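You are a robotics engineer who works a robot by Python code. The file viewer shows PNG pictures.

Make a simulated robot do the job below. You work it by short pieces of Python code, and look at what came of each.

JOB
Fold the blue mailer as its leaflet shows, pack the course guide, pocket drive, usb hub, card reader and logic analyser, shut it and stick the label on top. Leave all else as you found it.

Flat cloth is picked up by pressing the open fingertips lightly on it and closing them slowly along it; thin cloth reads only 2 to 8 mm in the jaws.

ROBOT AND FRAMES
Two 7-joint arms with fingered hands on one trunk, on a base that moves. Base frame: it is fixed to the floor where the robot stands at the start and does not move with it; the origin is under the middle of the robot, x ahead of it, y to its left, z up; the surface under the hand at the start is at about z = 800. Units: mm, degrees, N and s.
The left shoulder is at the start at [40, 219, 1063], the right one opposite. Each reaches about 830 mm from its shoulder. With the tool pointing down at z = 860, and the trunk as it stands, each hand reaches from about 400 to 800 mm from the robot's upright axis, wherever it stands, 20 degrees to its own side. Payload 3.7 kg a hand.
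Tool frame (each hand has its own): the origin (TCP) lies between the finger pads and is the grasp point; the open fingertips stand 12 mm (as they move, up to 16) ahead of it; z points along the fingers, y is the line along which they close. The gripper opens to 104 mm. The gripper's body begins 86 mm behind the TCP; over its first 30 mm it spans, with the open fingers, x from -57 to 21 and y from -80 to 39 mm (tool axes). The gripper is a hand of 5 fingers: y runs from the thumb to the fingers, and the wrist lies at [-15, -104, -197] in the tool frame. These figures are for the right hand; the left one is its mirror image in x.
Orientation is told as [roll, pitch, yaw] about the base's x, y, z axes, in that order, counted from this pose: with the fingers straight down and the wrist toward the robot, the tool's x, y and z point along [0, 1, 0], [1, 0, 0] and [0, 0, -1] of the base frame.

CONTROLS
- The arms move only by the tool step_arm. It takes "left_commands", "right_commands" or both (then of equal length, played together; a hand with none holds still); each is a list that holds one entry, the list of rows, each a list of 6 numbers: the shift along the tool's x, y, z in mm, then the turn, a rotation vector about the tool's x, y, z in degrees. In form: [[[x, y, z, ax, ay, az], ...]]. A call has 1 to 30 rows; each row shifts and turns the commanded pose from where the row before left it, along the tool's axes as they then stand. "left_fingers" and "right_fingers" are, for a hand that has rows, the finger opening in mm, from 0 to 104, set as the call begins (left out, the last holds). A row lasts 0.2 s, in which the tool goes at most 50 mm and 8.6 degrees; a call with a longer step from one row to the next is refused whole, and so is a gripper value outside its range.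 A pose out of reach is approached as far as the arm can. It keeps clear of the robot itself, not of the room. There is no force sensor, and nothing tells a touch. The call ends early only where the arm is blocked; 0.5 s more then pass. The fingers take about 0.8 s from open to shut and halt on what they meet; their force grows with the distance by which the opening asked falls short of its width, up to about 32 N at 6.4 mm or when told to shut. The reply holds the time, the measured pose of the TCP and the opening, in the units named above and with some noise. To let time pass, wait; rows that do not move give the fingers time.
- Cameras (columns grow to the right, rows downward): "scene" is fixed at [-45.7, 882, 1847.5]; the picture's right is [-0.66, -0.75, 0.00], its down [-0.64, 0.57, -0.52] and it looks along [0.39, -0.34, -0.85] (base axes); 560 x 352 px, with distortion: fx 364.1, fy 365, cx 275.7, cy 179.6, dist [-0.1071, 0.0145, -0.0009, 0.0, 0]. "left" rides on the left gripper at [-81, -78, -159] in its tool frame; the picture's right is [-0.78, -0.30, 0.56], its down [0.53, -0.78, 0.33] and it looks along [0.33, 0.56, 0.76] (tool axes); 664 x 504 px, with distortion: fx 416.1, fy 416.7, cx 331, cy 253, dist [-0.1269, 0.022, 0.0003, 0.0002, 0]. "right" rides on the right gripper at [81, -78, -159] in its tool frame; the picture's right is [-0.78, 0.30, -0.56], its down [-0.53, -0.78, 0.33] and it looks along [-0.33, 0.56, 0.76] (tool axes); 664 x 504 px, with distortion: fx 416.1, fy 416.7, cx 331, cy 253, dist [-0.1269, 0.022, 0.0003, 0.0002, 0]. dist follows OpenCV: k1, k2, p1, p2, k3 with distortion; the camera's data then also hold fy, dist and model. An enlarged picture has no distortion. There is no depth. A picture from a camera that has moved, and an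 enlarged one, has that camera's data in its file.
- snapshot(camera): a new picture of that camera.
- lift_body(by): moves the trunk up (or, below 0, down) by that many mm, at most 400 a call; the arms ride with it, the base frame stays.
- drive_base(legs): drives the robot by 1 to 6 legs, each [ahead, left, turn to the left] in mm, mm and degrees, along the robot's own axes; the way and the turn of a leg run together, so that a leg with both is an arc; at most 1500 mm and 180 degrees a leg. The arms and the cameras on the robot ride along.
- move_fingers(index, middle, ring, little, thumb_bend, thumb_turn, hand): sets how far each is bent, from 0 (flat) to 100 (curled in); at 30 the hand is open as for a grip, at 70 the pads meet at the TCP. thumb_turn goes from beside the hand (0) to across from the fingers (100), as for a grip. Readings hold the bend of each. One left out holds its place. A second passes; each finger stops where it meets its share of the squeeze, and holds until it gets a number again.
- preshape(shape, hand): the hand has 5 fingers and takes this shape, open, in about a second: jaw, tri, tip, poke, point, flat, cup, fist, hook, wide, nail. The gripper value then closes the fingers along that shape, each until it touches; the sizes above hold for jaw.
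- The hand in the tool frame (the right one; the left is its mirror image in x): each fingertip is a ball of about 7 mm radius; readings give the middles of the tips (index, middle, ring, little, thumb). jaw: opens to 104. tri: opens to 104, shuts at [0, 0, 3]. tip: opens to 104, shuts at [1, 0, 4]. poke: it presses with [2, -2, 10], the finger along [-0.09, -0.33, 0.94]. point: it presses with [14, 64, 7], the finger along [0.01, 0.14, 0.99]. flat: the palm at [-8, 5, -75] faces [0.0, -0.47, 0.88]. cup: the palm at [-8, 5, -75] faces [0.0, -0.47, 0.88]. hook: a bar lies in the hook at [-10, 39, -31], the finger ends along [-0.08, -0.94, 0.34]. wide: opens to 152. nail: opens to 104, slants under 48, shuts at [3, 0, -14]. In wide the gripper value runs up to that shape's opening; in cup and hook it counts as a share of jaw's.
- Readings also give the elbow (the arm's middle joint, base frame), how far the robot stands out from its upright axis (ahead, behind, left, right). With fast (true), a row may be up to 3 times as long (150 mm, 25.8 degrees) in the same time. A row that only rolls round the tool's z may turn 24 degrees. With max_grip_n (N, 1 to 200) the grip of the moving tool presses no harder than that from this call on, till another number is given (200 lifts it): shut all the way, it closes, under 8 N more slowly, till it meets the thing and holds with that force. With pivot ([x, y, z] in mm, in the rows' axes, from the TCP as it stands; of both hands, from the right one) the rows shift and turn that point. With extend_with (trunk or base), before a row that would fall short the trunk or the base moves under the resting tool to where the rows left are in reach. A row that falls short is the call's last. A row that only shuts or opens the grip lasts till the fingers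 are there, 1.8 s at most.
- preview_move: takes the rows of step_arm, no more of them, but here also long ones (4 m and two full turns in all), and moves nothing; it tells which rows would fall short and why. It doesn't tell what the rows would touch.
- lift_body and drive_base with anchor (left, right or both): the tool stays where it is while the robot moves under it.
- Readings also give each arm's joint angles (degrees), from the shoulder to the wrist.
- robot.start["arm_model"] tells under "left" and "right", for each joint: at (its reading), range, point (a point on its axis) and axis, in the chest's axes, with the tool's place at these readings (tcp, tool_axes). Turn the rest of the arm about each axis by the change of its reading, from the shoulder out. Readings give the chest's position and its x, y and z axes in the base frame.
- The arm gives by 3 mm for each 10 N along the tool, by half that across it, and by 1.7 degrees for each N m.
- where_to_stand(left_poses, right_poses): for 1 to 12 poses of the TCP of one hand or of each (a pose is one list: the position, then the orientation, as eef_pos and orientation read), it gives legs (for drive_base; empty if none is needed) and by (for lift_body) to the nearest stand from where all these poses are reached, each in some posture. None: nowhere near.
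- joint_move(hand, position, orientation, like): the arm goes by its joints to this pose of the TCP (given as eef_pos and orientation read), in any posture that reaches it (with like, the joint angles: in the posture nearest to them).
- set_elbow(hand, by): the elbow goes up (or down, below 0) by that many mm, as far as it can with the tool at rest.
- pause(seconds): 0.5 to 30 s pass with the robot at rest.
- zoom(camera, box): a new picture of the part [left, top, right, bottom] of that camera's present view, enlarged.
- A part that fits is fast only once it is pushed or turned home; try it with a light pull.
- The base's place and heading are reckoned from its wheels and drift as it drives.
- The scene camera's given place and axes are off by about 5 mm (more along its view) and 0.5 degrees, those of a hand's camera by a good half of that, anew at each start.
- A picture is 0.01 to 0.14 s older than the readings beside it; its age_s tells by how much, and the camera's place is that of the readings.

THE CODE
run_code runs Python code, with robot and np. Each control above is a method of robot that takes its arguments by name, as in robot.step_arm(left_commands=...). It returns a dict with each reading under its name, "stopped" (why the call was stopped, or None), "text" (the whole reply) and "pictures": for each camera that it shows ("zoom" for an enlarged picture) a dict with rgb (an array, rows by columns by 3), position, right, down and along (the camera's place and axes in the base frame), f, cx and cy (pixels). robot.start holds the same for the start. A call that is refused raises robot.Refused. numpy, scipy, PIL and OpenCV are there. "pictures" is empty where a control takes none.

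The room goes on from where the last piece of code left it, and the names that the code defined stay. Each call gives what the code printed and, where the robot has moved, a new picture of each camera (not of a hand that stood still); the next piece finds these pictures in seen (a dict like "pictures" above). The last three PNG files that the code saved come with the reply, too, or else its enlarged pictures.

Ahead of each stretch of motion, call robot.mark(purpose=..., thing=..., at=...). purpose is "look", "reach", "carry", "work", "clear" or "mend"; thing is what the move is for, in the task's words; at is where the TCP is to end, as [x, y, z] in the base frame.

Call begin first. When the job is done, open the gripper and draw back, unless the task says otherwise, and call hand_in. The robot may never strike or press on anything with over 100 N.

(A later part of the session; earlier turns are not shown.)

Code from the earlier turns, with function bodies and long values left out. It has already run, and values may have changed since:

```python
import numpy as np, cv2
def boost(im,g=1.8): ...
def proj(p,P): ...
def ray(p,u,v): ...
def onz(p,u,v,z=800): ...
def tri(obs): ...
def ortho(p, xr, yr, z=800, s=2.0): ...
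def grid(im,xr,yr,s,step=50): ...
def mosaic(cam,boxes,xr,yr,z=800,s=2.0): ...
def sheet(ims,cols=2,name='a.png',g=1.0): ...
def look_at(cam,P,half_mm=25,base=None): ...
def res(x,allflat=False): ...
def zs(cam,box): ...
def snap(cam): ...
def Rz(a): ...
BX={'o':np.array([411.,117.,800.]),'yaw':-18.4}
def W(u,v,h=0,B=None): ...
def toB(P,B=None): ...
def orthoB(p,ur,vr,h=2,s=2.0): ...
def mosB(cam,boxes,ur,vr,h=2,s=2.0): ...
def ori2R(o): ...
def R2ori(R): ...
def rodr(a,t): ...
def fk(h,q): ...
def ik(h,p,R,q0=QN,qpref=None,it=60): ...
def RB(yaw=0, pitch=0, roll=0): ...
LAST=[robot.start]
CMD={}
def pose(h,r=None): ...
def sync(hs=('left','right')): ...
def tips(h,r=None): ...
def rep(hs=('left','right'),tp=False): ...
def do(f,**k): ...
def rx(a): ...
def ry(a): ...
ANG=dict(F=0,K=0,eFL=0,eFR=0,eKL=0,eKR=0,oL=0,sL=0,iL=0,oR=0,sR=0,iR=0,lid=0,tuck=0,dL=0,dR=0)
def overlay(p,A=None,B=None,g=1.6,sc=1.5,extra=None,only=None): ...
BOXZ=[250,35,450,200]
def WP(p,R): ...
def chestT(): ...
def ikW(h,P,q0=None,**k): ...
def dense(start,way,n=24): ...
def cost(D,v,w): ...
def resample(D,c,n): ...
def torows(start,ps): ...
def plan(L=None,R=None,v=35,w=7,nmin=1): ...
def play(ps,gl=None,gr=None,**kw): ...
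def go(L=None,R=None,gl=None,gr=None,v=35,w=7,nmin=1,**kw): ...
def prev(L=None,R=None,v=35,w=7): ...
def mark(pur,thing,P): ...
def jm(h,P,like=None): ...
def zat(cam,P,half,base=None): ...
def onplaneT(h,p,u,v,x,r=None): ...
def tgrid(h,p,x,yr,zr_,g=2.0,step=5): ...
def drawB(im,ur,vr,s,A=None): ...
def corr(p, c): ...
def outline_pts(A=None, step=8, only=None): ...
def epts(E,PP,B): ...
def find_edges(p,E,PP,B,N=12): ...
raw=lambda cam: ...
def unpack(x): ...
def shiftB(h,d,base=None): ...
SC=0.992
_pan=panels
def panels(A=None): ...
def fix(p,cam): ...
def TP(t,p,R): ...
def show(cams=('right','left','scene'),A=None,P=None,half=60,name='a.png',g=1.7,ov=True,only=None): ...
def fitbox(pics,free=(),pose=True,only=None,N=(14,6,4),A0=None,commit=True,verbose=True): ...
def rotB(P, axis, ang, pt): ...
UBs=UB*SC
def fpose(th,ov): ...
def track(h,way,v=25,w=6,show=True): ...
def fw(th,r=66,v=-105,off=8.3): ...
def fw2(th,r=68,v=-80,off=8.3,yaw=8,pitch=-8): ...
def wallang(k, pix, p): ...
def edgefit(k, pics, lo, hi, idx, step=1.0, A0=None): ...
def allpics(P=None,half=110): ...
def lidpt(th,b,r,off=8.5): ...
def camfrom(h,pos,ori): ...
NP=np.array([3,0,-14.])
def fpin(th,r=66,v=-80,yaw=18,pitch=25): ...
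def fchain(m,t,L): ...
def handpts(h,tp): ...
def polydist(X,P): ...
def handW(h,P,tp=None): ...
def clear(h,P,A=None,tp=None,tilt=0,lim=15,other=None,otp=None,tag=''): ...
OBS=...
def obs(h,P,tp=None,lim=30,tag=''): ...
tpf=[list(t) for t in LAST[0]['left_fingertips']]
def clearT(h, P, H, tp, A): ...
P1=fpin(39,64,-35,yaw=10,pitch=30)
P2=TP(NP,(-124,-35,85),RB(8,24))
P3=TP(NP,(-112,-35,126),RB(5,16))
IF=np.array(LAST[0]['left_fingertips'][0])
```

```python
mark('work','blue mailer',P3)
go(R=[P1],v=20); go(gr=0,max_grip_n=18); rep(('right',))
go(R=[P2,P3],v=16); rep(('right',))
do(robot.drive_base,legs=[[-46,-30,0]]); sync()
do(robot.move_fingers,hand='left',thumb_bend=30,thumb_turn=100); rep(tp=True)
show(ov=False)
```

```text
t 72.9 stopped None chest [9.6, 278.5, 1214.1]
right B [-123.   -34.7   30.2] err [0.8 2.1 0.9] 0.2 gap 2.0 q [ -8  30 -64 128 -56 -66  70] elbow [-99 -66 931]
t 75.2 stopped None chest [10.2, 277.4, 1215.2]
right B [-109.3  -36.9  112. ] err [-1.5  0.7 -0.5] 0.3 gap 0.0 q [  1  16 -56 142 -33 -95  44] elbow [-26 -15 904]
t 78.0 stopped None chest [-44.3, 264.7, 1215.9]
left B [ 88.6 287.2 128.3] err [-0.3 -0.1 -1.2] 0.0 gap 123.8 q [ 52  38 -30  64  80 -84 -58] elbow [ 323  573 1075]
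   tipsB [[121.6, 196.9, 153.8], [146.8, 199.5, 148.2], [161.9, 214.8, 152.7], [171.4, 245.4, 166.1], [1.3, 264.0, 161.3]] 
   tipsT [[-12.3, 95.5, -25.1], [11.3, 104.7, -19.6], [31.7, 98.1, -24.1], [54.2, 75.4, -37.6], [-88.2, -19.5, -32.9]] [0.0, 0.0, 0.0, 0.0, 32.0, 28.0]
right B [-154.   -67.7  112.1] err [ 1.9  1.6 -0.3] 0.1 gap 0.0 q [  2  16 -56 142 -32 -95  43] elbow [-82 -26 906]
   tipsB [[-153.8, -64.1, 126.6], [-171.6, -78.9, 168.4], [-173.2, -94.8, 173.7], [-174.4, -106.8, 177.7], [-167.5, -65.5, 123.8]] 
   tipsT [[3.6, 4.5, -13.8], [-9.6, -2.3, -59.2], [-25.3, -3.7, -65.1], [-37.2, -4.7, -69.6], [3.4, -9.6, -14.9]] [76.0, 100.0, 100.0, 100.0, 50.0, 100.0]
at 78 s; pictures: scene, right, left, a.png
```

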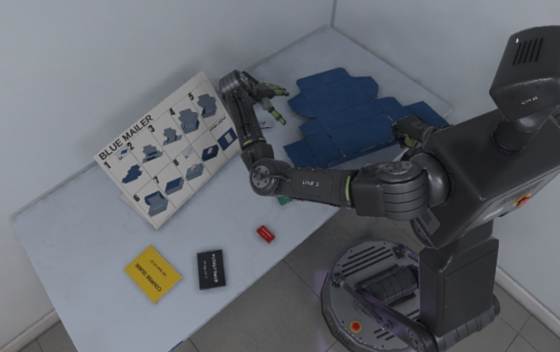

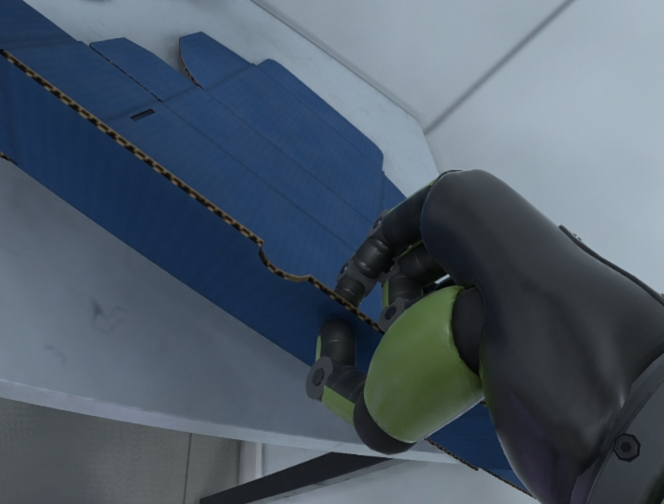

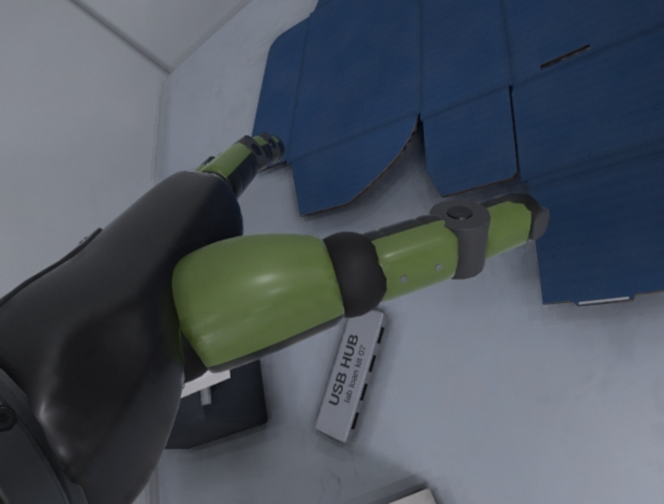

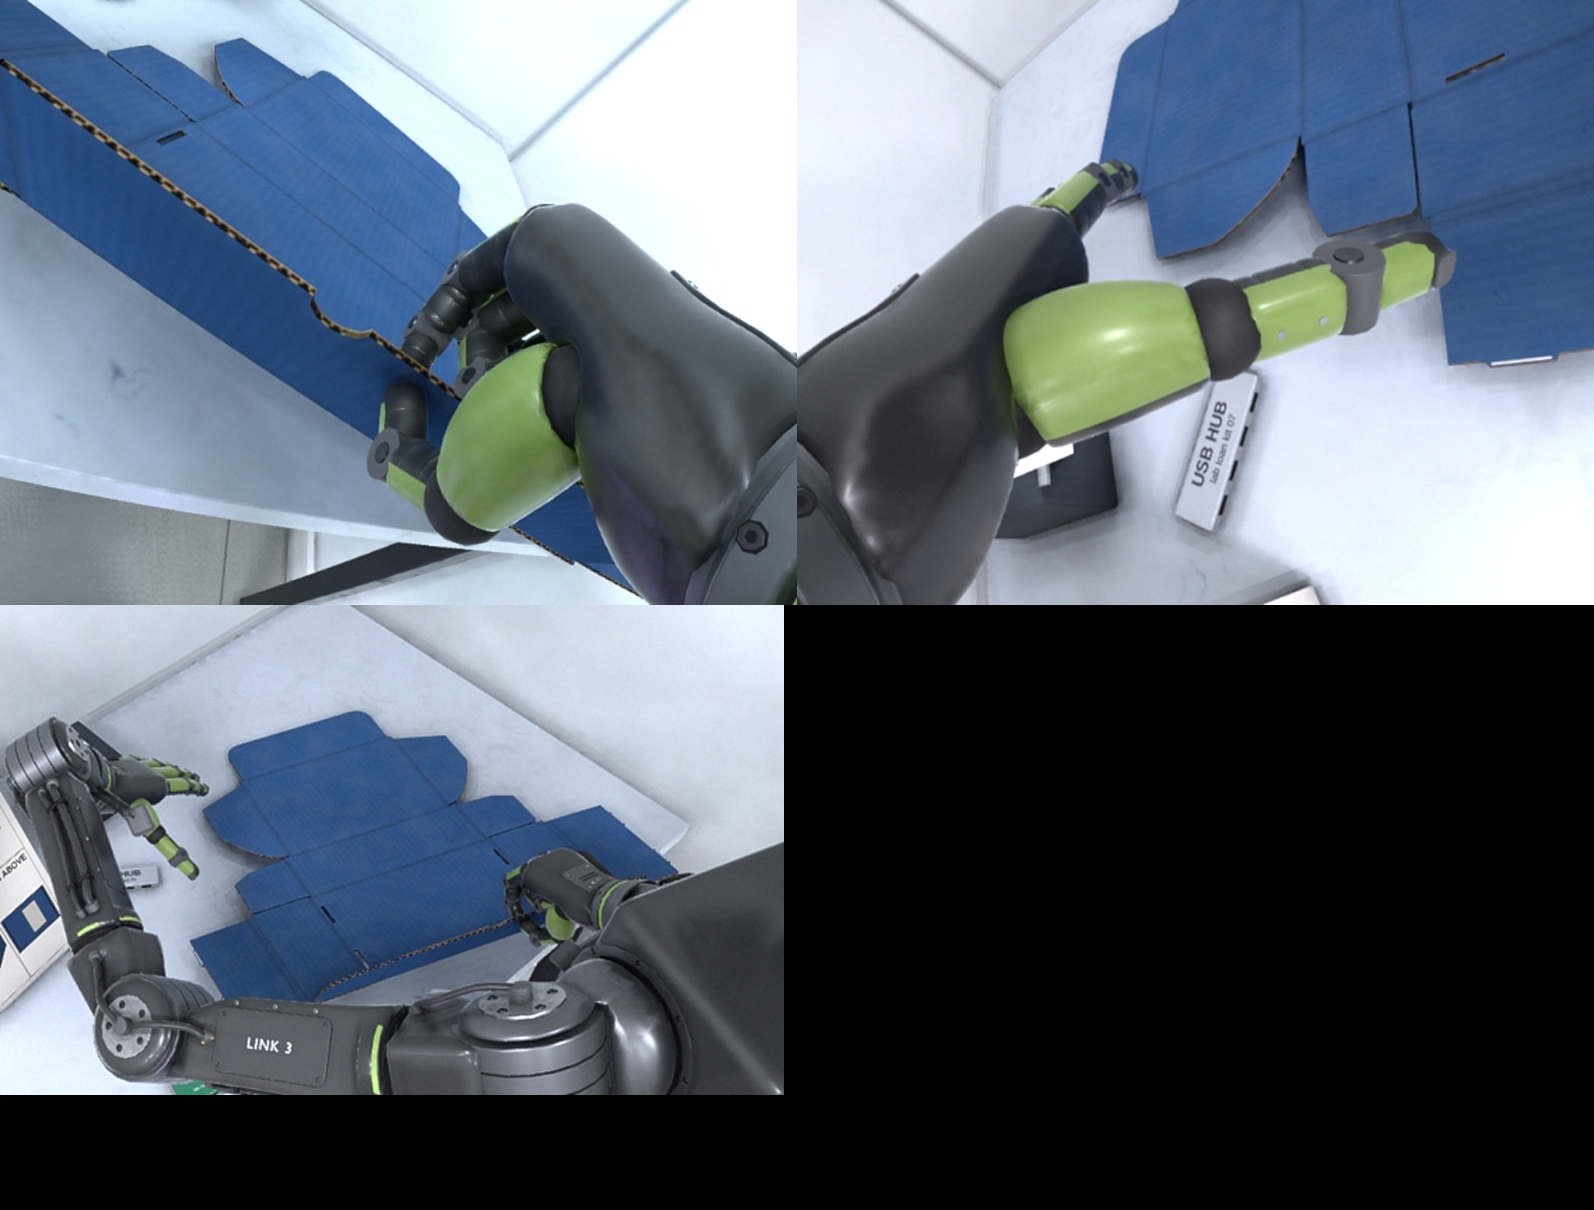

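```python
do(robot.move_fingers,hand='left',thumb_bend=30,thumb_turn=100); rep(('left',),True)
ANG.update(bz=0,bp=0,br=0)
def panels(A=None):
    A={**ANG,**(A or {})}; R=ry(A['bp'])@rx(A['br'])
    return {n:(P*SC)@R.T+[0,0,A['bz']] for n,P in _pan(A).items()}
BX['o']=W(-36,-30); ANG.update(bz=52,bp=10,K=3,lid=1,F=55)
for N in((30,20,12),(8,5,4)):
    fitbox([snap('left'),snap('right'),zs('scene',BOXZ)],free=('bz','bp','br','K','lid','oL','oR'),only=['iL','iR','eKL','eKR','dL','dR','tuck'],N=N)
ANG['F']=edgefit('F',[snap('right')],10,100,{'F':[1,7]},0.5)
PP=panels(); print('dL',PP['dL'].round()); print('eKL',PP['eKL'].round(),'tuck',PP['tuck'][[4,5]].round(),'base',PP['base'].round())
show()
```

```text
t 79.3 stopped None chest [-44.3, 264.8, 1215.9]
left B [ 88.5 287.3 128.2] err [-0.4 -0.  -1.3] 0.1 gap 145.2 q [ 52  38 -30  64  80 -84 -58] elbow [ 323  573 1075]
   tipsB [[121.5, 196.9, 153.7], [146.7, 199.6, 148.1], [161.8, 214.9, 152.5], [172.4, 244.9, 164.4], [32.8, 328.0, 130.1]] 
   tipsT [[-12.3, 95.5, -25.1], [11.3, 104.7, -19.6], [31.7, 98.1, -24.1], [54.9, 76.4, -36.1], [-30.7, -61.8, -2.0]] [0.0, 0.0, 0.0, 0.0, 32.0, 79.0]
fit [60, 57, 151] rms 1.71 shiftB [-25.1  -1.5] dyaw -0.07 {'bz': np.float64(52.4), 'bp': np.float64(12.8), 'br': np.float64(-0.7), 'K': np.float64(5.0), 'lid': np.float64(2.5), 'oL': np.float64(-0.0), 'oR': np.float64(-0.4)}
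fit [54, 60, 141] rms 0.72 shiftB [-0.2  0. ] dyaw -0.0 {'bz': np.float64(52.0), 'bp': np.float64(12.2), 'br': np.float64(-0.7), 'K': np.float64(4.0), 'lid': np.float64(2.9), 'oL': np.float64(-0.2), 'oR': np.float64(-0.2)}
F per camera [(58.0, 0.01)]
dL [[159. 115.  24.]
 [161. 126.  23.]
 [169. 141.  22.]
 [184. 157.  21.]
 [204. 172.  19.]
 [227. 184.  17.]
 [285. 184.  11.]
 [308. 115.  10.]]
eKL [[ 82. 123.  35.]
 [ 82. 196.  34.]
 [ 86. 200.  33.]
 [139. 200.  25.]
 [151. 176.  24.]
 [155. 123.  24.]] tuck [[389. -89.   5.]
 [389.  90.   3.]] base [[ -79. -126.   72.]
 [  80. -126.   38.]
 [  80.  126.   35.]
 [ -80.  126.   69.]]
at 79 s; pictures: scene, left, a.png
```

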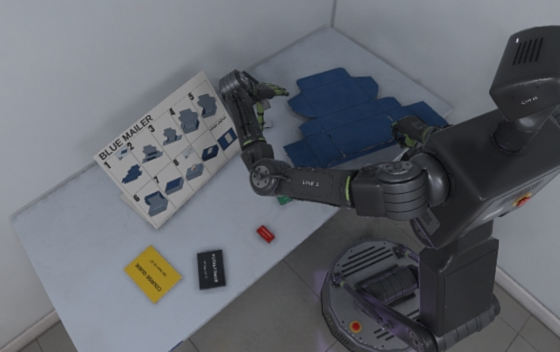

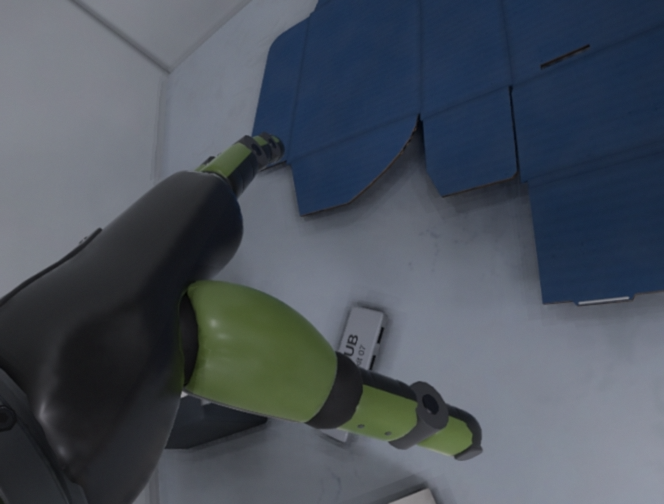

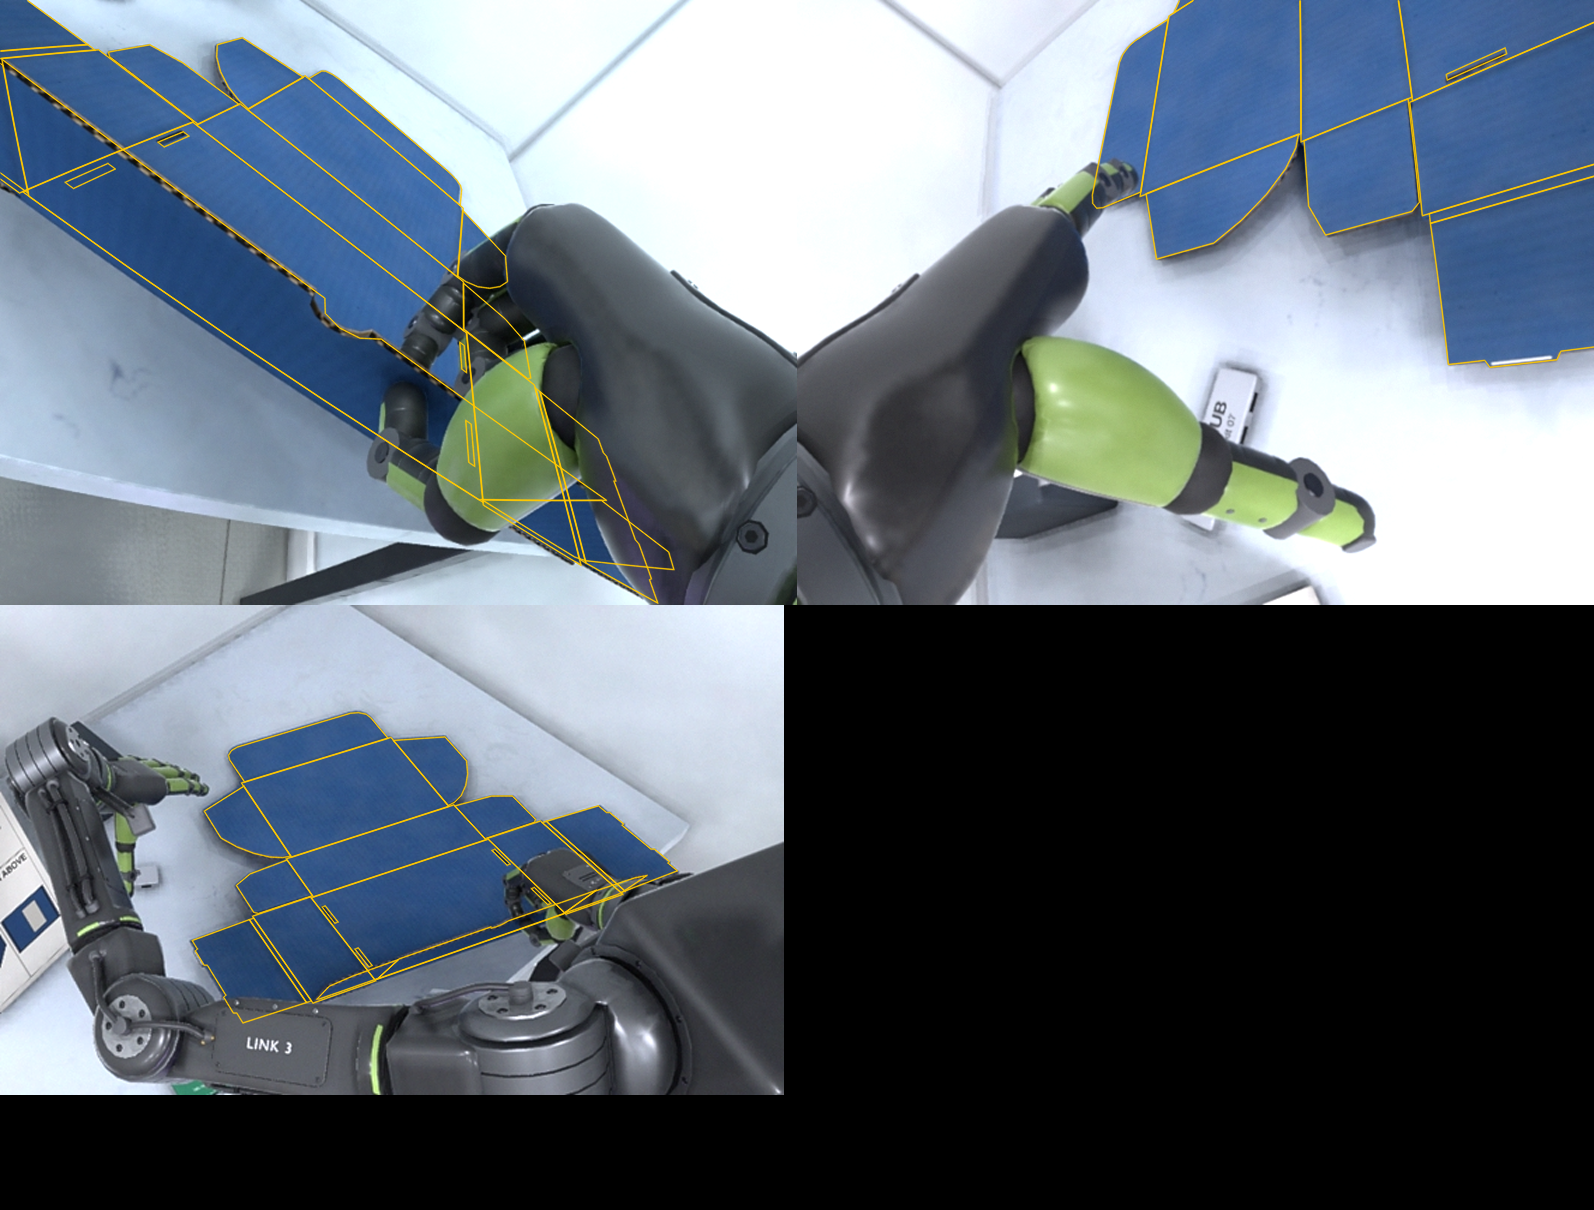

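```python
do(robot.move_fingers,hand='left',thumb_turn=100)
print(BX, toB(CMD['right'][0]+CMD['right'][1]@NP), LAST[0]['left_fingertips'])
np0=toB(CMD['right'][0]+CMD['right'][1]@NP)
PR=TP(NP,np0+[8,0,23],RB(2,7)); obs('right',PR)
e0=TP(IF,(170,205,70),RB(-62,-7)); e1=TP(IF,(172,198,17),RB(-62,-9)); e2=TP(IF,(177,152,17),RB(-62,-9)); e3=TP(IF,(182,120,30),RB(-63,-3))
A2={'bz':69,'bp':15.2}
for P in(e0,e1,e2,e3): clear('left',P,A2); obs('left',P)
prev(L=[e0,e1,e2,e3],R=[PR])
```

```text
{'o': array([341.26262681, 121.07267674, 801.7       ]), 'yaw': np.float64(-20.179519308957175)} [-98.56017882 -35.35912347 125.8626764 ] [[-12.3, 95.5, -25.1], [11.3, 104.7, -19.6], [31.7, 98.1, -24.1], [54.9, 76.4, -36.1], [-0.2, -59.9, 2.0]]
    q [-6, -8, -41, 142, -35, -100, 17] e 0 elb [-77, 103, 904] 
 left [135, 297, 57] 
    q [55, 42, -54, 65, 86, -69, -53] e 0 elb [322, 582, 1083] 
 left [137, 291, 7] table:middletip 3
    q [51, 37, -52, 59, 81, -67, -56] e 0 elb [319, 558, 1061] 
 left [142, 245, 7] eKL:index 11; dL:middle -8; table:middletip 3
    q [52, 33, -55, 61, 78, -66, -50] e 0 elb [323, 540, 1057] 
 left [149, 212, 10] lid:indextip -4; dL:middletip -7; table:thumbtip 4
    q [49, 31, -50, 61, 79, -64, -52] e 0 elb [318, 530, 1044] 
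PREVIEW 6 every row is in reach
left fingertips at the last pose, as now bent (base frame): [[554.0, 170.0, 831.0], [578.0, 163.0, 825.0], [598.0, 173.0, 830.0], [618.0, 197.0, 843.0], [547.0, 327.0, 812.0]]
right fingertips at the last pose, as now bent (base frame): [[250.0, 118.0, 951.0], [235.0, 110.0, 996.0], [227.0, 95.0, 1001.0], [222.0, 85.0, 1006.0], [236.0, 122.0, 951.0]]
at 80 s; pictures: scene
```

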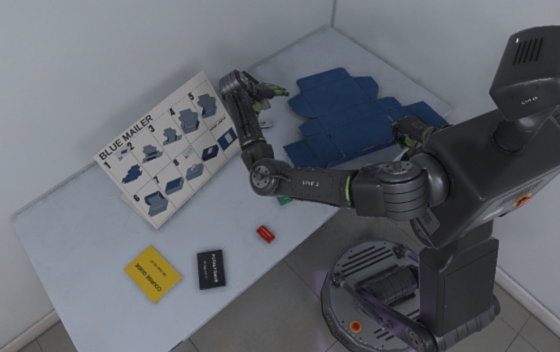

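```python
e0=TP(IF,(174,207,70),RB(-62,-7)); e1=TP(IF,(176,200,17),RB(-62,-9))
mark('reach','blue mailer back wall',e3)
go(L=[e0,e1],R=[PR],v=25,w=6); rep(tp=False)
ANG.update(bz=69,bp=15.2)
for N in((20,12),(6,4)): fitbox([snap('left'),snap('right'),zs('scene',BOXZ)],free=('bz','bp','br','K','lid'),only=['iL','iR','eKL','eKR','dL','dR','tuck'],N=N)
print(panels()['dL'].round(),[toB(t).round() for t in tips('left')]); show()
```

```text
t 82.2 stopped None chest [-44.3, 264.6, 1215.9]
left B [140.1 291.2   5.4] err [-0.7 -1.3 -1.7] 0.3 gap 143.4 q [ 46  32 -37  58  70 -74 -58] elbow [ 312  541 1039]
right B [-87.5 -37.7 135.7] err [1.2 0.6 0.7] 0.4 gap 0.0 q [   8    6  -50  142  -25 -111   35] elbow [-28   9 901]
fit [46, 43, 138] rms 0.87 shiftB [-1.4  0.4] dyaw -0.13 {'bz': np.float64(68.5), 'bp': np.float64(15.6), 'br': np.float64(0.2), 'K': np.float64(5.1), 'lid': np.float64(2.7)}
fit [44, 48, 133] rms 0.84 shiftB [-0.3  0.2] dyaw -0.01 {'bz': np.float64(69.1), 'bp': np.float64(15.4), 'br': np.float64(0.2), 'K': np.float64(4.4), 'lid': np.float64(3.3)}
[[158. 115.  34.]
 [160. 126.  34.]
 [168. 141.  33.]
 [183. 157.  31.]
 [202. 171.  28.]
 [226. 184.  25.]
 [283. 184.  17.]
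 [306. 115.  14.]] [array([176., 198.,  15.]), array([201., 202.,   9.]), array([216., 217.,  14.]), array([228., 245.,  29.]), array([113., 343.,  13.])]
at 82 s; pictures: scene, right, left, a.png
```

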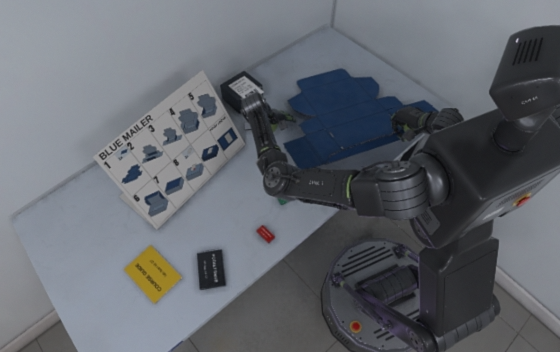

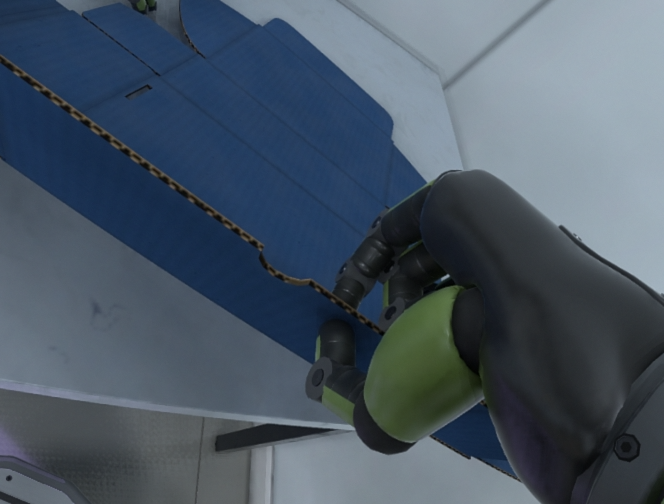

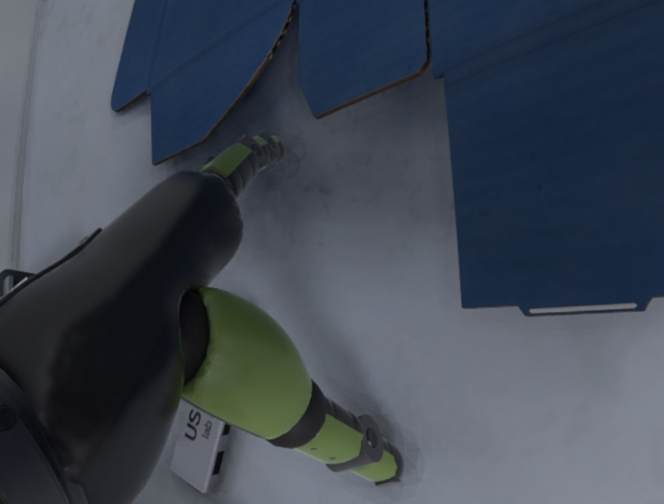

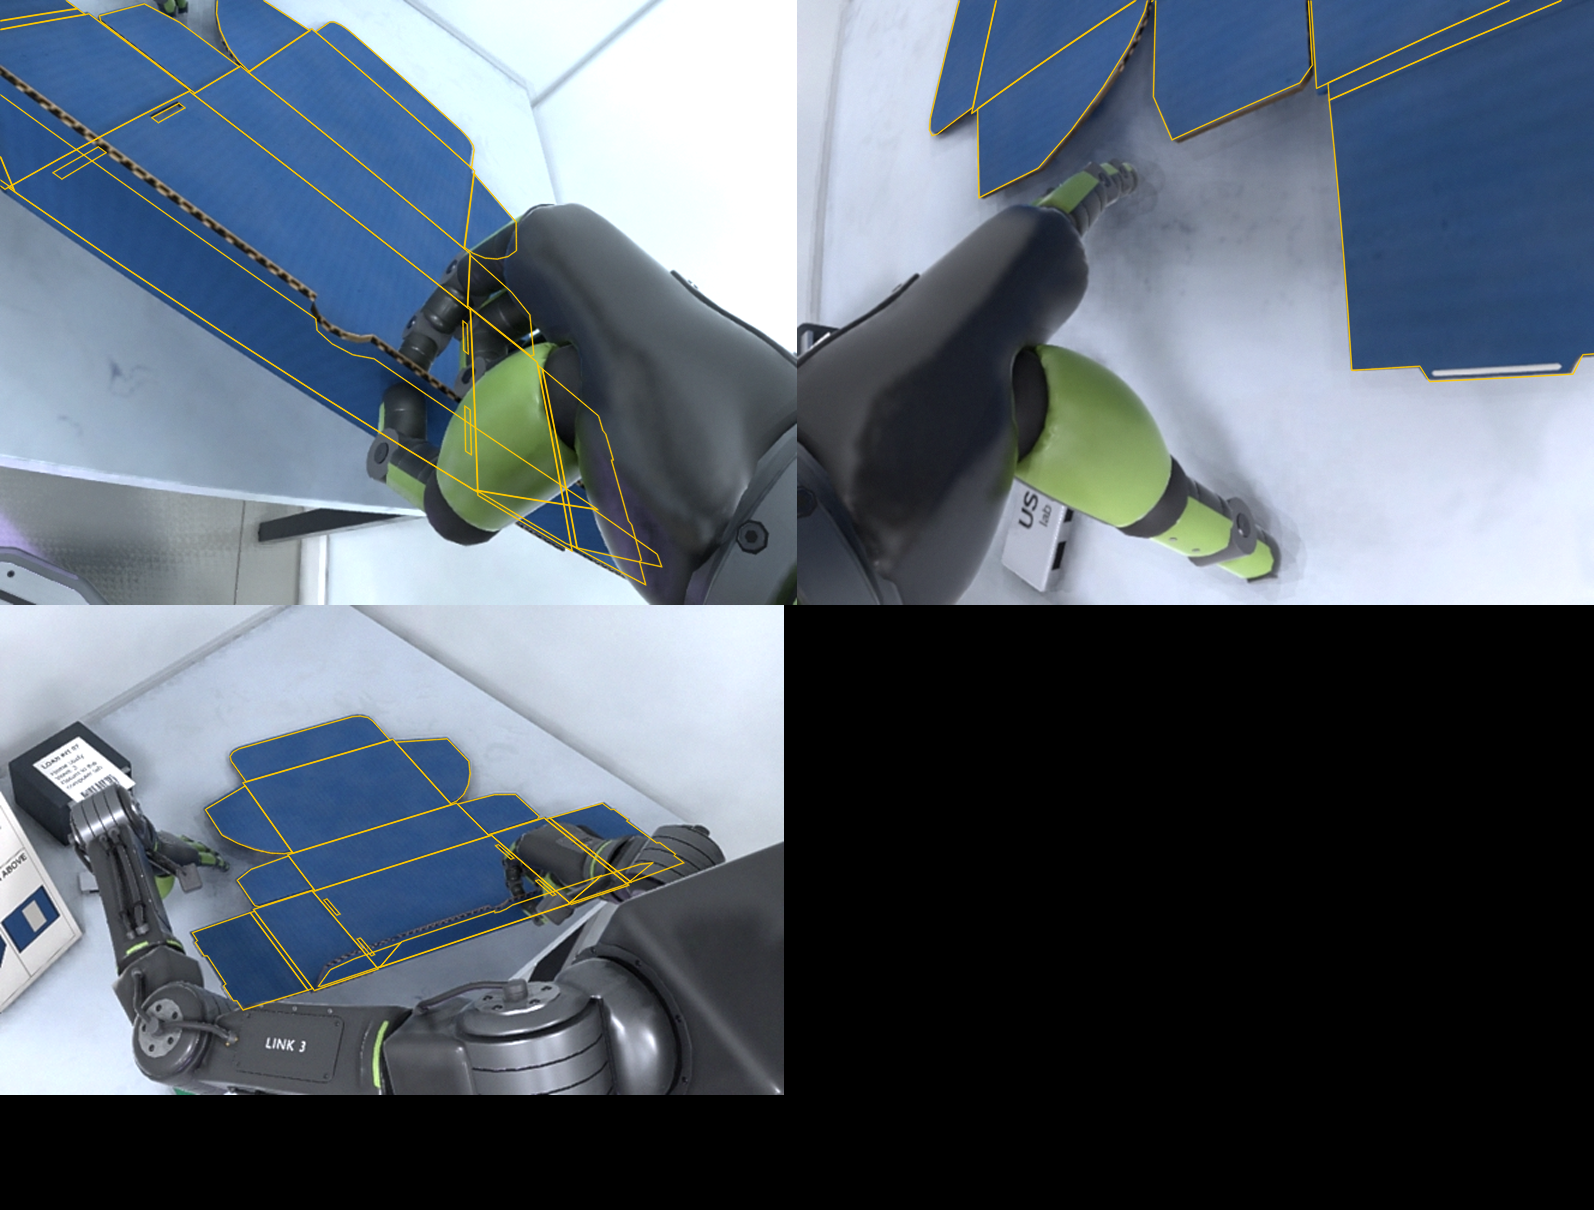

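```python
JAW=np.array(robot.start['left_fingertips']); JAWR=np.array(robot.start['right_fingertips'])
def Ryz(y,z):
    z=np.array(z,float); z/=np.linalg.norm(z); y=np.array(y,float); y-=z*(y@z); y/=np.linalg.norm(y); return np.stack([np.cross(y,z),y,z],1)
IJ=JAW[0]
Rup=RB(115,-88); Rmid=Ryz((0.9,0.42,0),(0.25,-0.55,-0.8))
u1=shiftB('left',(-15,15,70)); u2=WP((150,255,130),Rmid); u3=TP(IJ,(215,222,60),Rup); u4=TP(IJ,(222,205,11),Rup); u5=TP(IJ,(238,150,11),Rup)
o=track('left',[u1,u2,u3,u4,u5]); print([x[0].round().astype(int).tolist() for x in o[::4]])
for P in dense(u1,[u2,u3],3)[1:]+[u4,u5]: clear('left',P,tp=JAW,lim=20); obs('left',P,JAW)
prev(L=[u1,u2,u3,u4,u5],w=8.4)
```

```text
left max err 0.0 end q [46, 21, -32, 47, 85, -64, 106] elbow [311.0, 485.0, 1022.0] min y elbow/wrist 485 372 min z elbow 1022
[[48, 35, -39, 62, 73, -75, -56], [51, 44, -46, 71, 83, -71, -40], [47, 48, -44, 78, 83, -60, -16], [41, 51, -41, 87, 74, -51, 13], [35, 52, -38, 96, 55, -47, 50], [33, 48, -34, 98, 48, -55, 74], [38, 44, -34, 88, 60, -61, 83], [42, 40, -34, 77, 72, -65, 92], [44, 37, -34, 67, 83, -68, 101], [45, 32, -31, 56, 91, -69, 108], [46, 21, -32, 47, 85, -64, 106]]
 left [134, 290, 95] 
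    q [46, 47, -42, 77, 82, -63, -20] e 0 elb [296, 616, 1072] 
 left [142, 272, 112] 
    q [35, 48, -32, 89, 67, -54, 19] e 0 elb [266, 631, 1047] 
 left [150, 255, 130] 
    q [26, 44, -25, 101, 41, -56, 64] e 0 elb [243, 623, 1015] 
 left [170, 243, 126] 
    q [38, 44, -34, 88, 60, -61, 83] e 0 elb [279, 610, 1042] 
 left [190, 232, 122] 
    q [44, 40, -36, 73, 79, -65, 96] e 0 elb [298, 583, 1046] 
 left [209, 220, 118] 
    q [170, -23, -13, 2, 91, -101, -172] e 977 elb [50, 326, 1506] 
 left [216, 203, 69] dL:indextip 17; table:middle -2
    q [44, 25, -26, 48, 85, -69, 102] e 0 elb [304, 512, 1019] leaflet:cam 26; hub:index 22
 left [232, 148, 69] eKL:little 8; dL:index -10; table:middle -2
    q [46, 20, -28, 47, 81, -66, 106] e 0 elb [308, 480, 1018] 
PREVIEW 29 every row is in reach
left fingertips at the last pose, as now bent (base frame): [[619.0, 209.0, 775.0], [596.0, 202.0, 765.0], [575.0, 204.0, 773.0], [551.0, 214.0, 795.0], [609.0, 175.0, 930.0]]
at 82 s; pictures: scene
```

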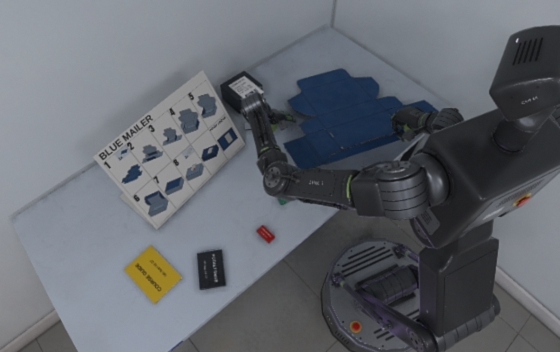

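```python
Rup=RB(115,-85); u3=TP(IJ,(218,208,55),Rup); u4=TP(IJ,(224,200,13),Rup)
mark('reach','blue mailer lid flap',u5)
go(L=[u1],v=40); do(robot.preshape,shape='jaw',hand='left')
go(L=[u2,u3],v=40,w=8.4); go(L=[u4],v=15); rep(('left',),True)
for N in((8,5,4),): fitbox([snap('left'),snap('right'),zs('scene',BOXZ)],free=('bz','bp','br','K','lid'),only=['iL','iR','eKL','eKR','dL','dR','tuck'],N=N)
show(P=W(215,185,20),half=50)
```

```text
t 90.3 stopped None chest [-44.2, 264.2, 1216.4]
left B [220.7 194.4  70.7] err [ 1.  -1.3 -0.3] 0.3 gap 97.8 q [ 42  12   2  50  54 -83 101] elbow [294 453 998]
   tipsB [[226.2, 198.6, 14.3], [210.6, 191.1, 10.5], [193.5, 187.9, 11.5], [171.2, 197.9, 16.5], [223.2, 187.5, 128.9]] 
   tipsT [[-6.7, 56.3, 3.5], [10.6, 60.1, 4.1], [27.5, 59.4, -0.2], [43.5, 56.1, -19.0], [0.6, -58.6, 2.1]] [31.0, 30.0, 30.0, 31.0, 34.0, 97.0]
fit [58, 44, 105] rms 1.47 shiftB [-1.   0.2] dyaw -0.27 {'bz': np.float64(71.3), 'bp': np.float64(15.6), 'br': np.float64(0.6), 'K': np.float64(3.6), 'lid': np.float64(3.6)}
at 95 s; pictures: scene, left, a.png
```

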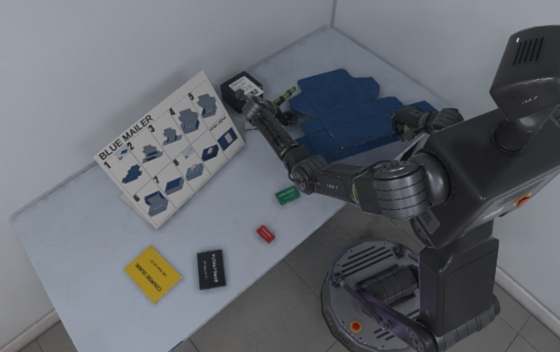

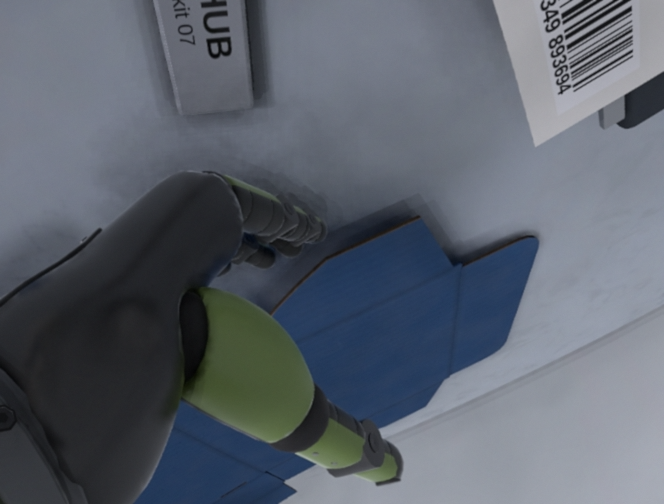

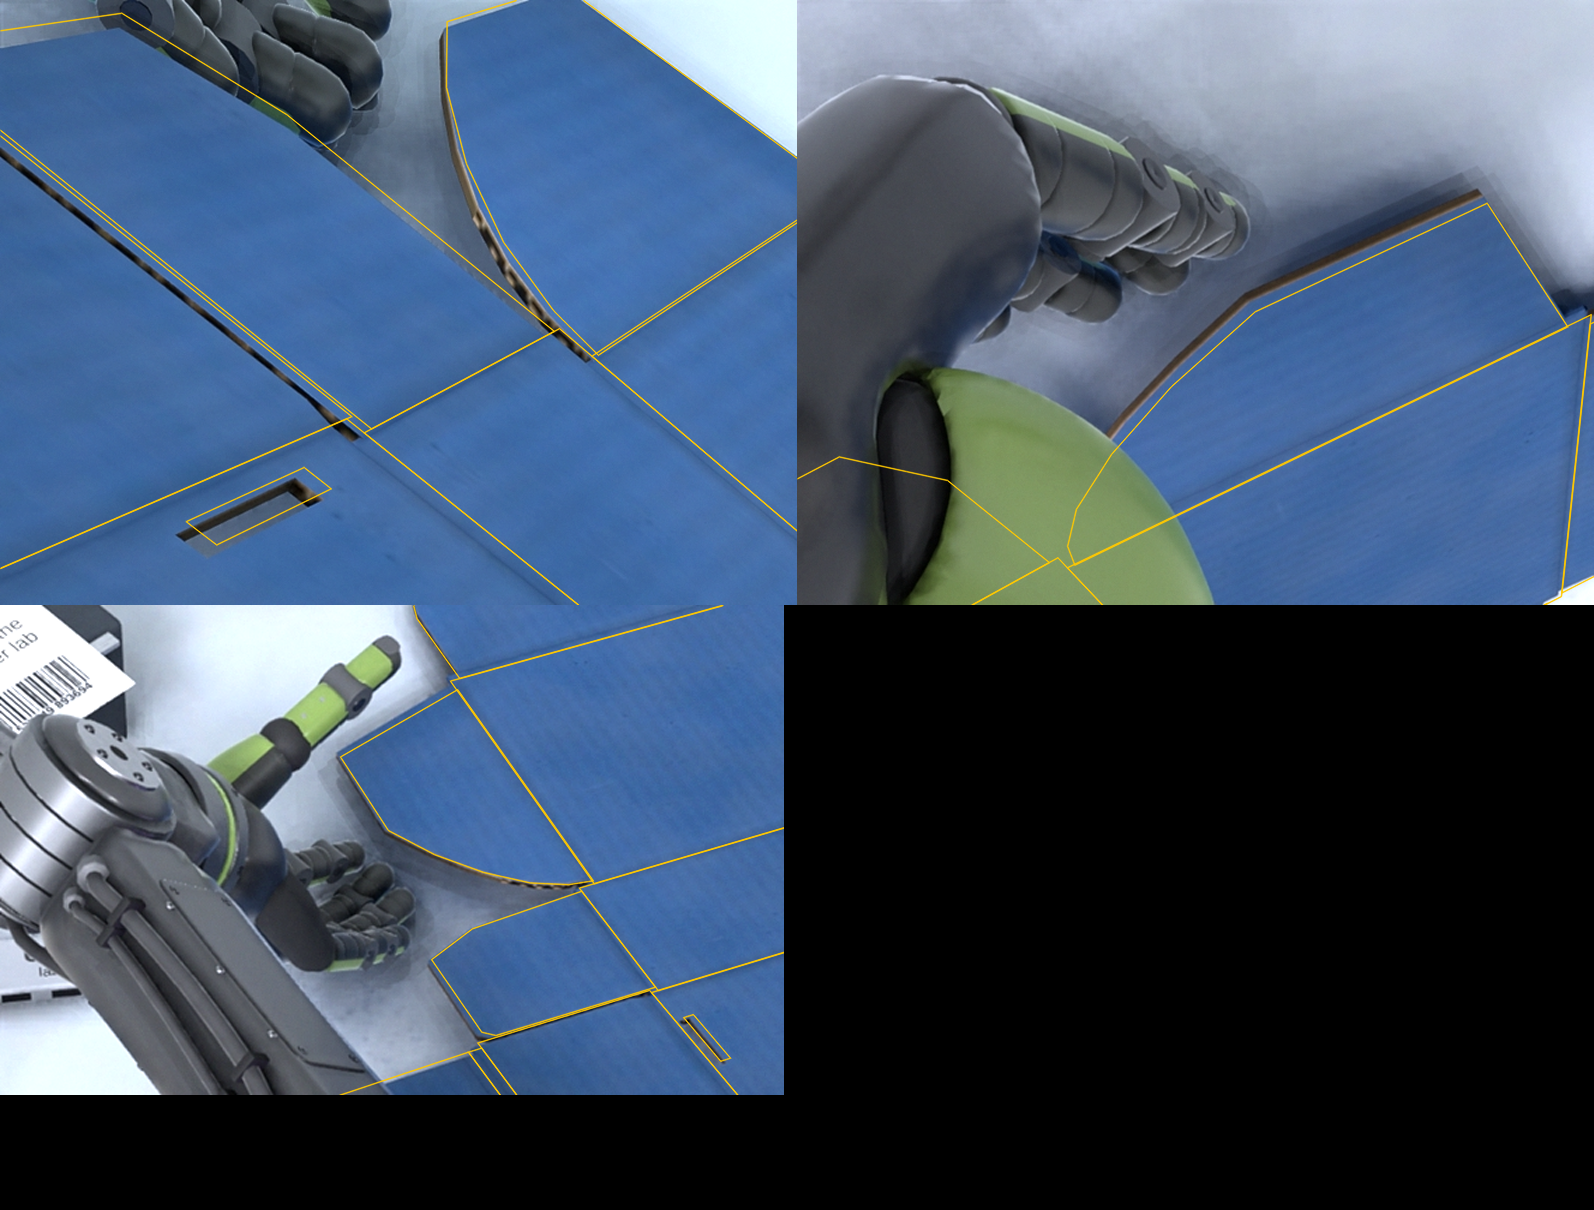

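```python
u5=TP(IJ,(236,152,12),Rup)
mark('work','blue mailer lid flap',u5)
go(L=[TP(IJ,(226,190,12),Rup),u5],v=14); rep(('left',),True)
go(gl=0,max_grip_n=12); rep(('left',),True)
show(ov=False)
```

```text
t 96.2 stopped None chest [-44.6, 264.0, 1215.5]
left B [232.8 147.7  68.7] err [ 1.1 -0.  -1.3] 0.4 gap 97.8 q [ 43   8   0  50  51 -79 104] elbow [290 428 998]
   tipsB [[237.4, 151.5, 11.9], [222.5, 144.6, 8.5], [205.4, 141.4, 9.6], [183.2, 151.3, 14.6], [235.5, 140.5, 126.8]] 
   tipsT [[-5.8, 56.7, 3.8], [10.6, 60.1, 4.1], [27.5, 59.4, -0.2], [43.5, 56.1, -19.0], [0.6, -58.6, 2.1]] [31.0, 30.0, 30.0, 31.0, 34.0, 97.0]
t 101.9 stopped None chest [-44.2, 264.1, 1215.5]
left B [233.7 146.1  69.1] err [ 2.  -1.6 -0.9] 0.3 gap 44.2 q [ 43   8   0  50  51 -79 104] elbow [290 428 998]
   tipsB [[239.4, 148.7, 16.3], [224.3, 142.2, 20.7], [207.2, 139.0, 23.7], [188.8, 138.1, 61.0], [235.7, 142.5, 75.1]] 
   tipsT [[-6.2, 52.6, 4.8], [10.2, 48.2, 4.0], [27.1, 45.6, -0.6], [44.2, 9.1, -10.8], [-0.3, -6.3, 3.5]] [33.0, 38.0, 41.0, 69.0, 77.0, 100.0]
at 103 s; pictures: scene, left, a.png
```

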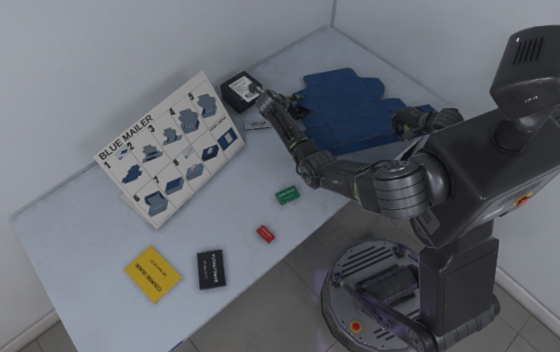

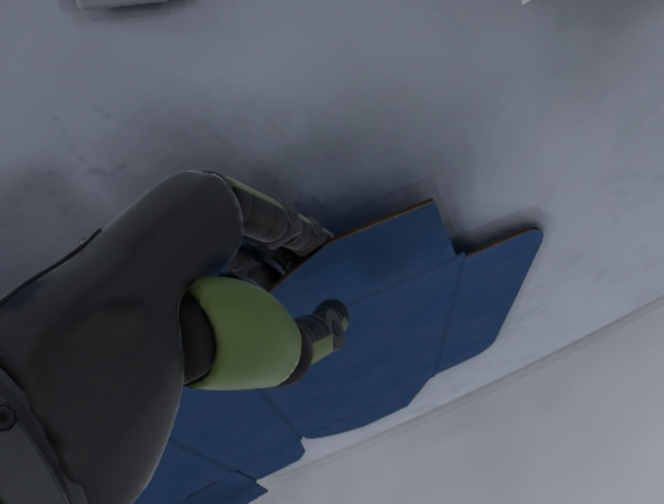

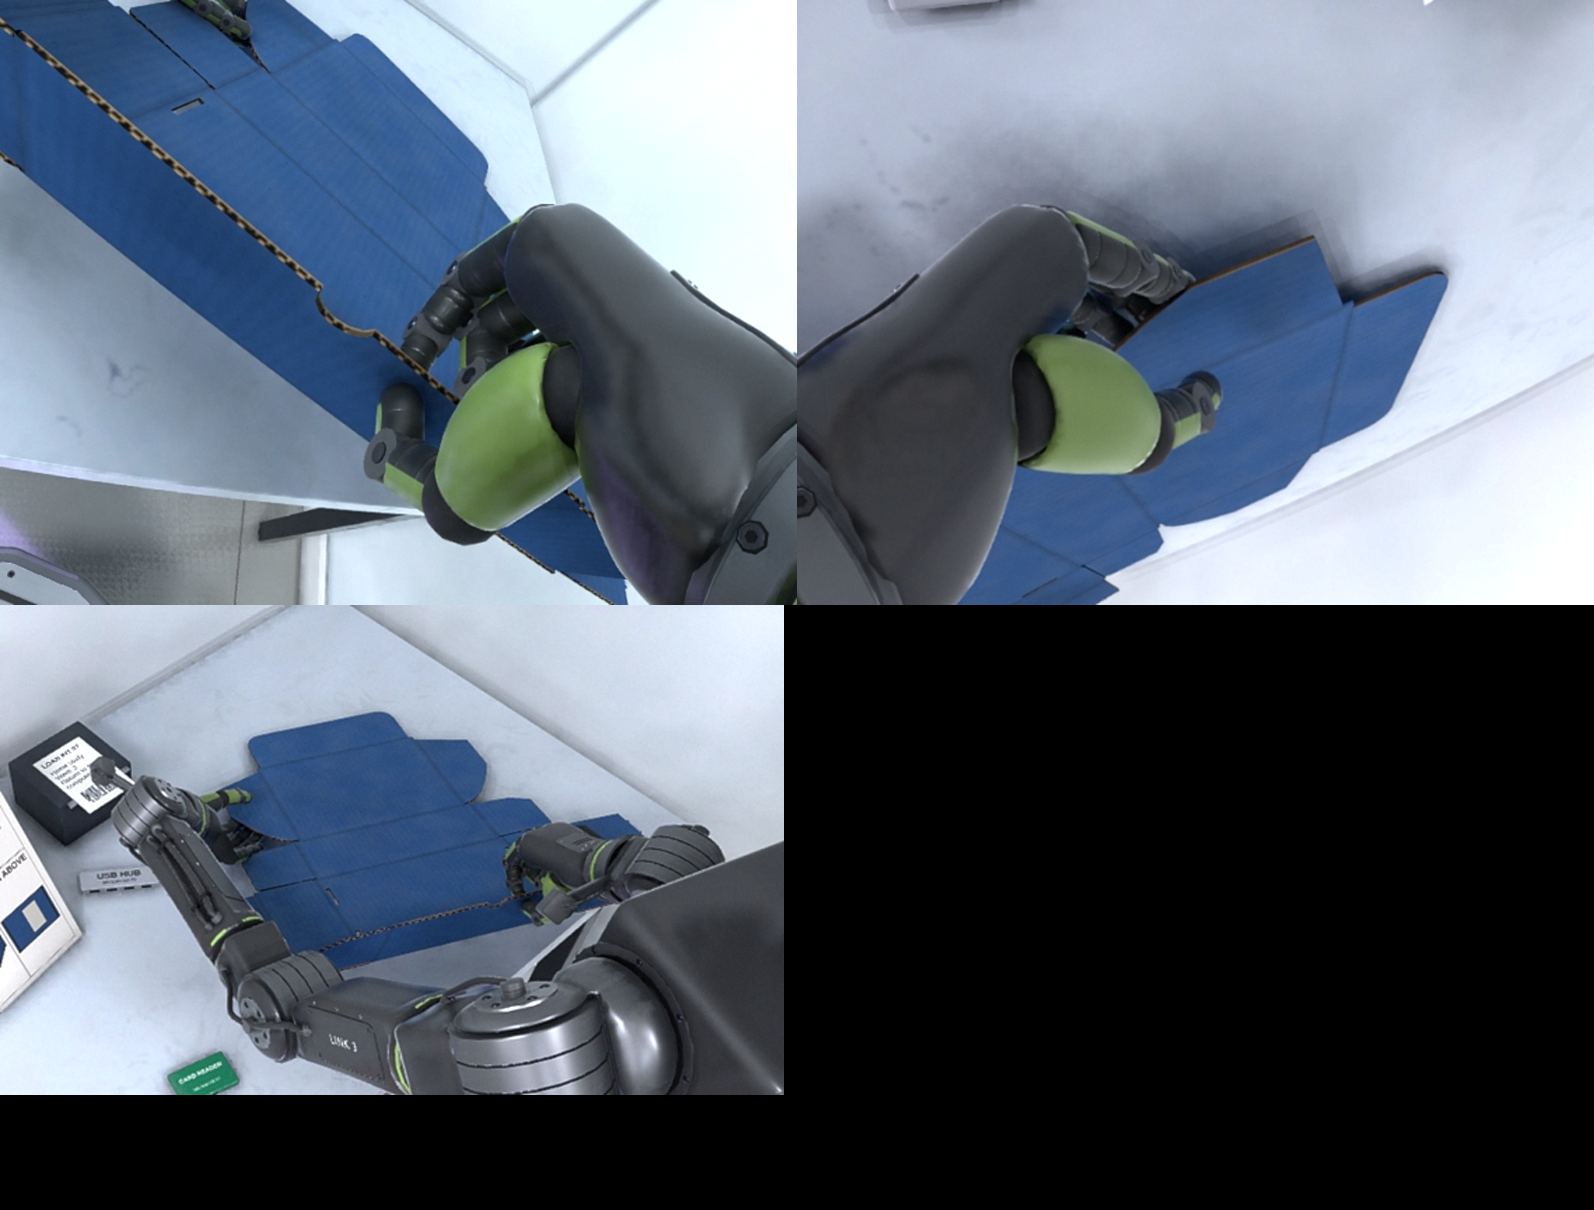

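```python
BX['o']=W(0,-6); BX['yaw']-=4.5
for N in((25,14),(8,5,4)): fitbox([snap('left'),snap('right'),zs('scene',BOXZ)],free=('bz','bp','br','K','lid'),only=['iL','iR','eKL','eKR','dL','dR','tuck'],N=N)
print(BX); print(panels()['dL'].round()); rep(tp=True)
show(P=tips('left')[1],half=40,g=2)
```

```text
fit [77, 41, 98] rms 2.48 shiftB [1.4 3.5] dyaw 0.27 {'bz': np.float64(68.6), 'bp': np.float64(11.2), 'br': np.float64(2.9), 'K': np.float64(-0.1), 'lid': np.float64(2.8)}
fit [75, 44, 94] rms 1.23 shiftB [-0.4  0.6] dyaw -0.14 {'bz': np.float64(66.3), 'bp': np.float64(9.7), 'br': np.float64(2.6), 'K': np.float64(-2.2), 'lid': np.float64(3.9)}
{'o': array([339.49909267, 120.56257209, 801.7       ]), 'yaw': np.float64(-24.95864199257408)}
[[160. 115.  43.]
 [162. 126.  43.]
 [170. 141.  42.]
 [185. 156.  41.]
 [205. 171.  39.]
 [228. 184.  36.]
 [285. 184.  28.]
 [308. 115.  22.]]
t 101.9 stopped None chest [-44.2, 264.1, 1215.5]
left B [220.5 165.3  69.1] err [ 2.1 -1.5 -0.9] 0.3 gap 44.2 q [ 43   8   0  50  51 -79 104] elbow [290 428 998]
   tipsB [[226.0, 168.3, 16.3], [211.4, 160.7, 20.7], [194.6, 156.3, 23.7], [176.3, 153.9, 61.0], [222.8, 161.9, 75.1]] 
   tipsT [[-6.2, 52.6, 4.8], [10.2, 48.2, 4.0], [27.1, 45.6, -0.6], [44.2, 9.1, -10.8], [-0.3, -6.3, 3.5]] [33.0, 38.0, 41.0, 69.0, 77.0, 100.0]
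right B [-82.4 -44.  135.6] err [1.4 0.4 0.6] 0.3 gap 0.0 q [   8    6  -50  142  -25 -111   36] elbow [-28   9 901]
   tipsB [[-80.8, -40.2, 148.2], [-90.8, -54.3, 194.1], [-91.1, -70.1, 199.9], [-91.2, -82.1, 204.3], [-94.5, -40.8, 149.0]] 
   tipsT [[3.5, 3.6, -12.3], [-9.6, -2.3, -59.2], [-25.3, -3.7, -65.1], [-37.2, -4.7, -69.6], [4.5, -9.9, -14.7]] [76.0, 100.0, 100.0, 100.0, 50.0, 100.0]
at 111 s; pictures: a.png
```

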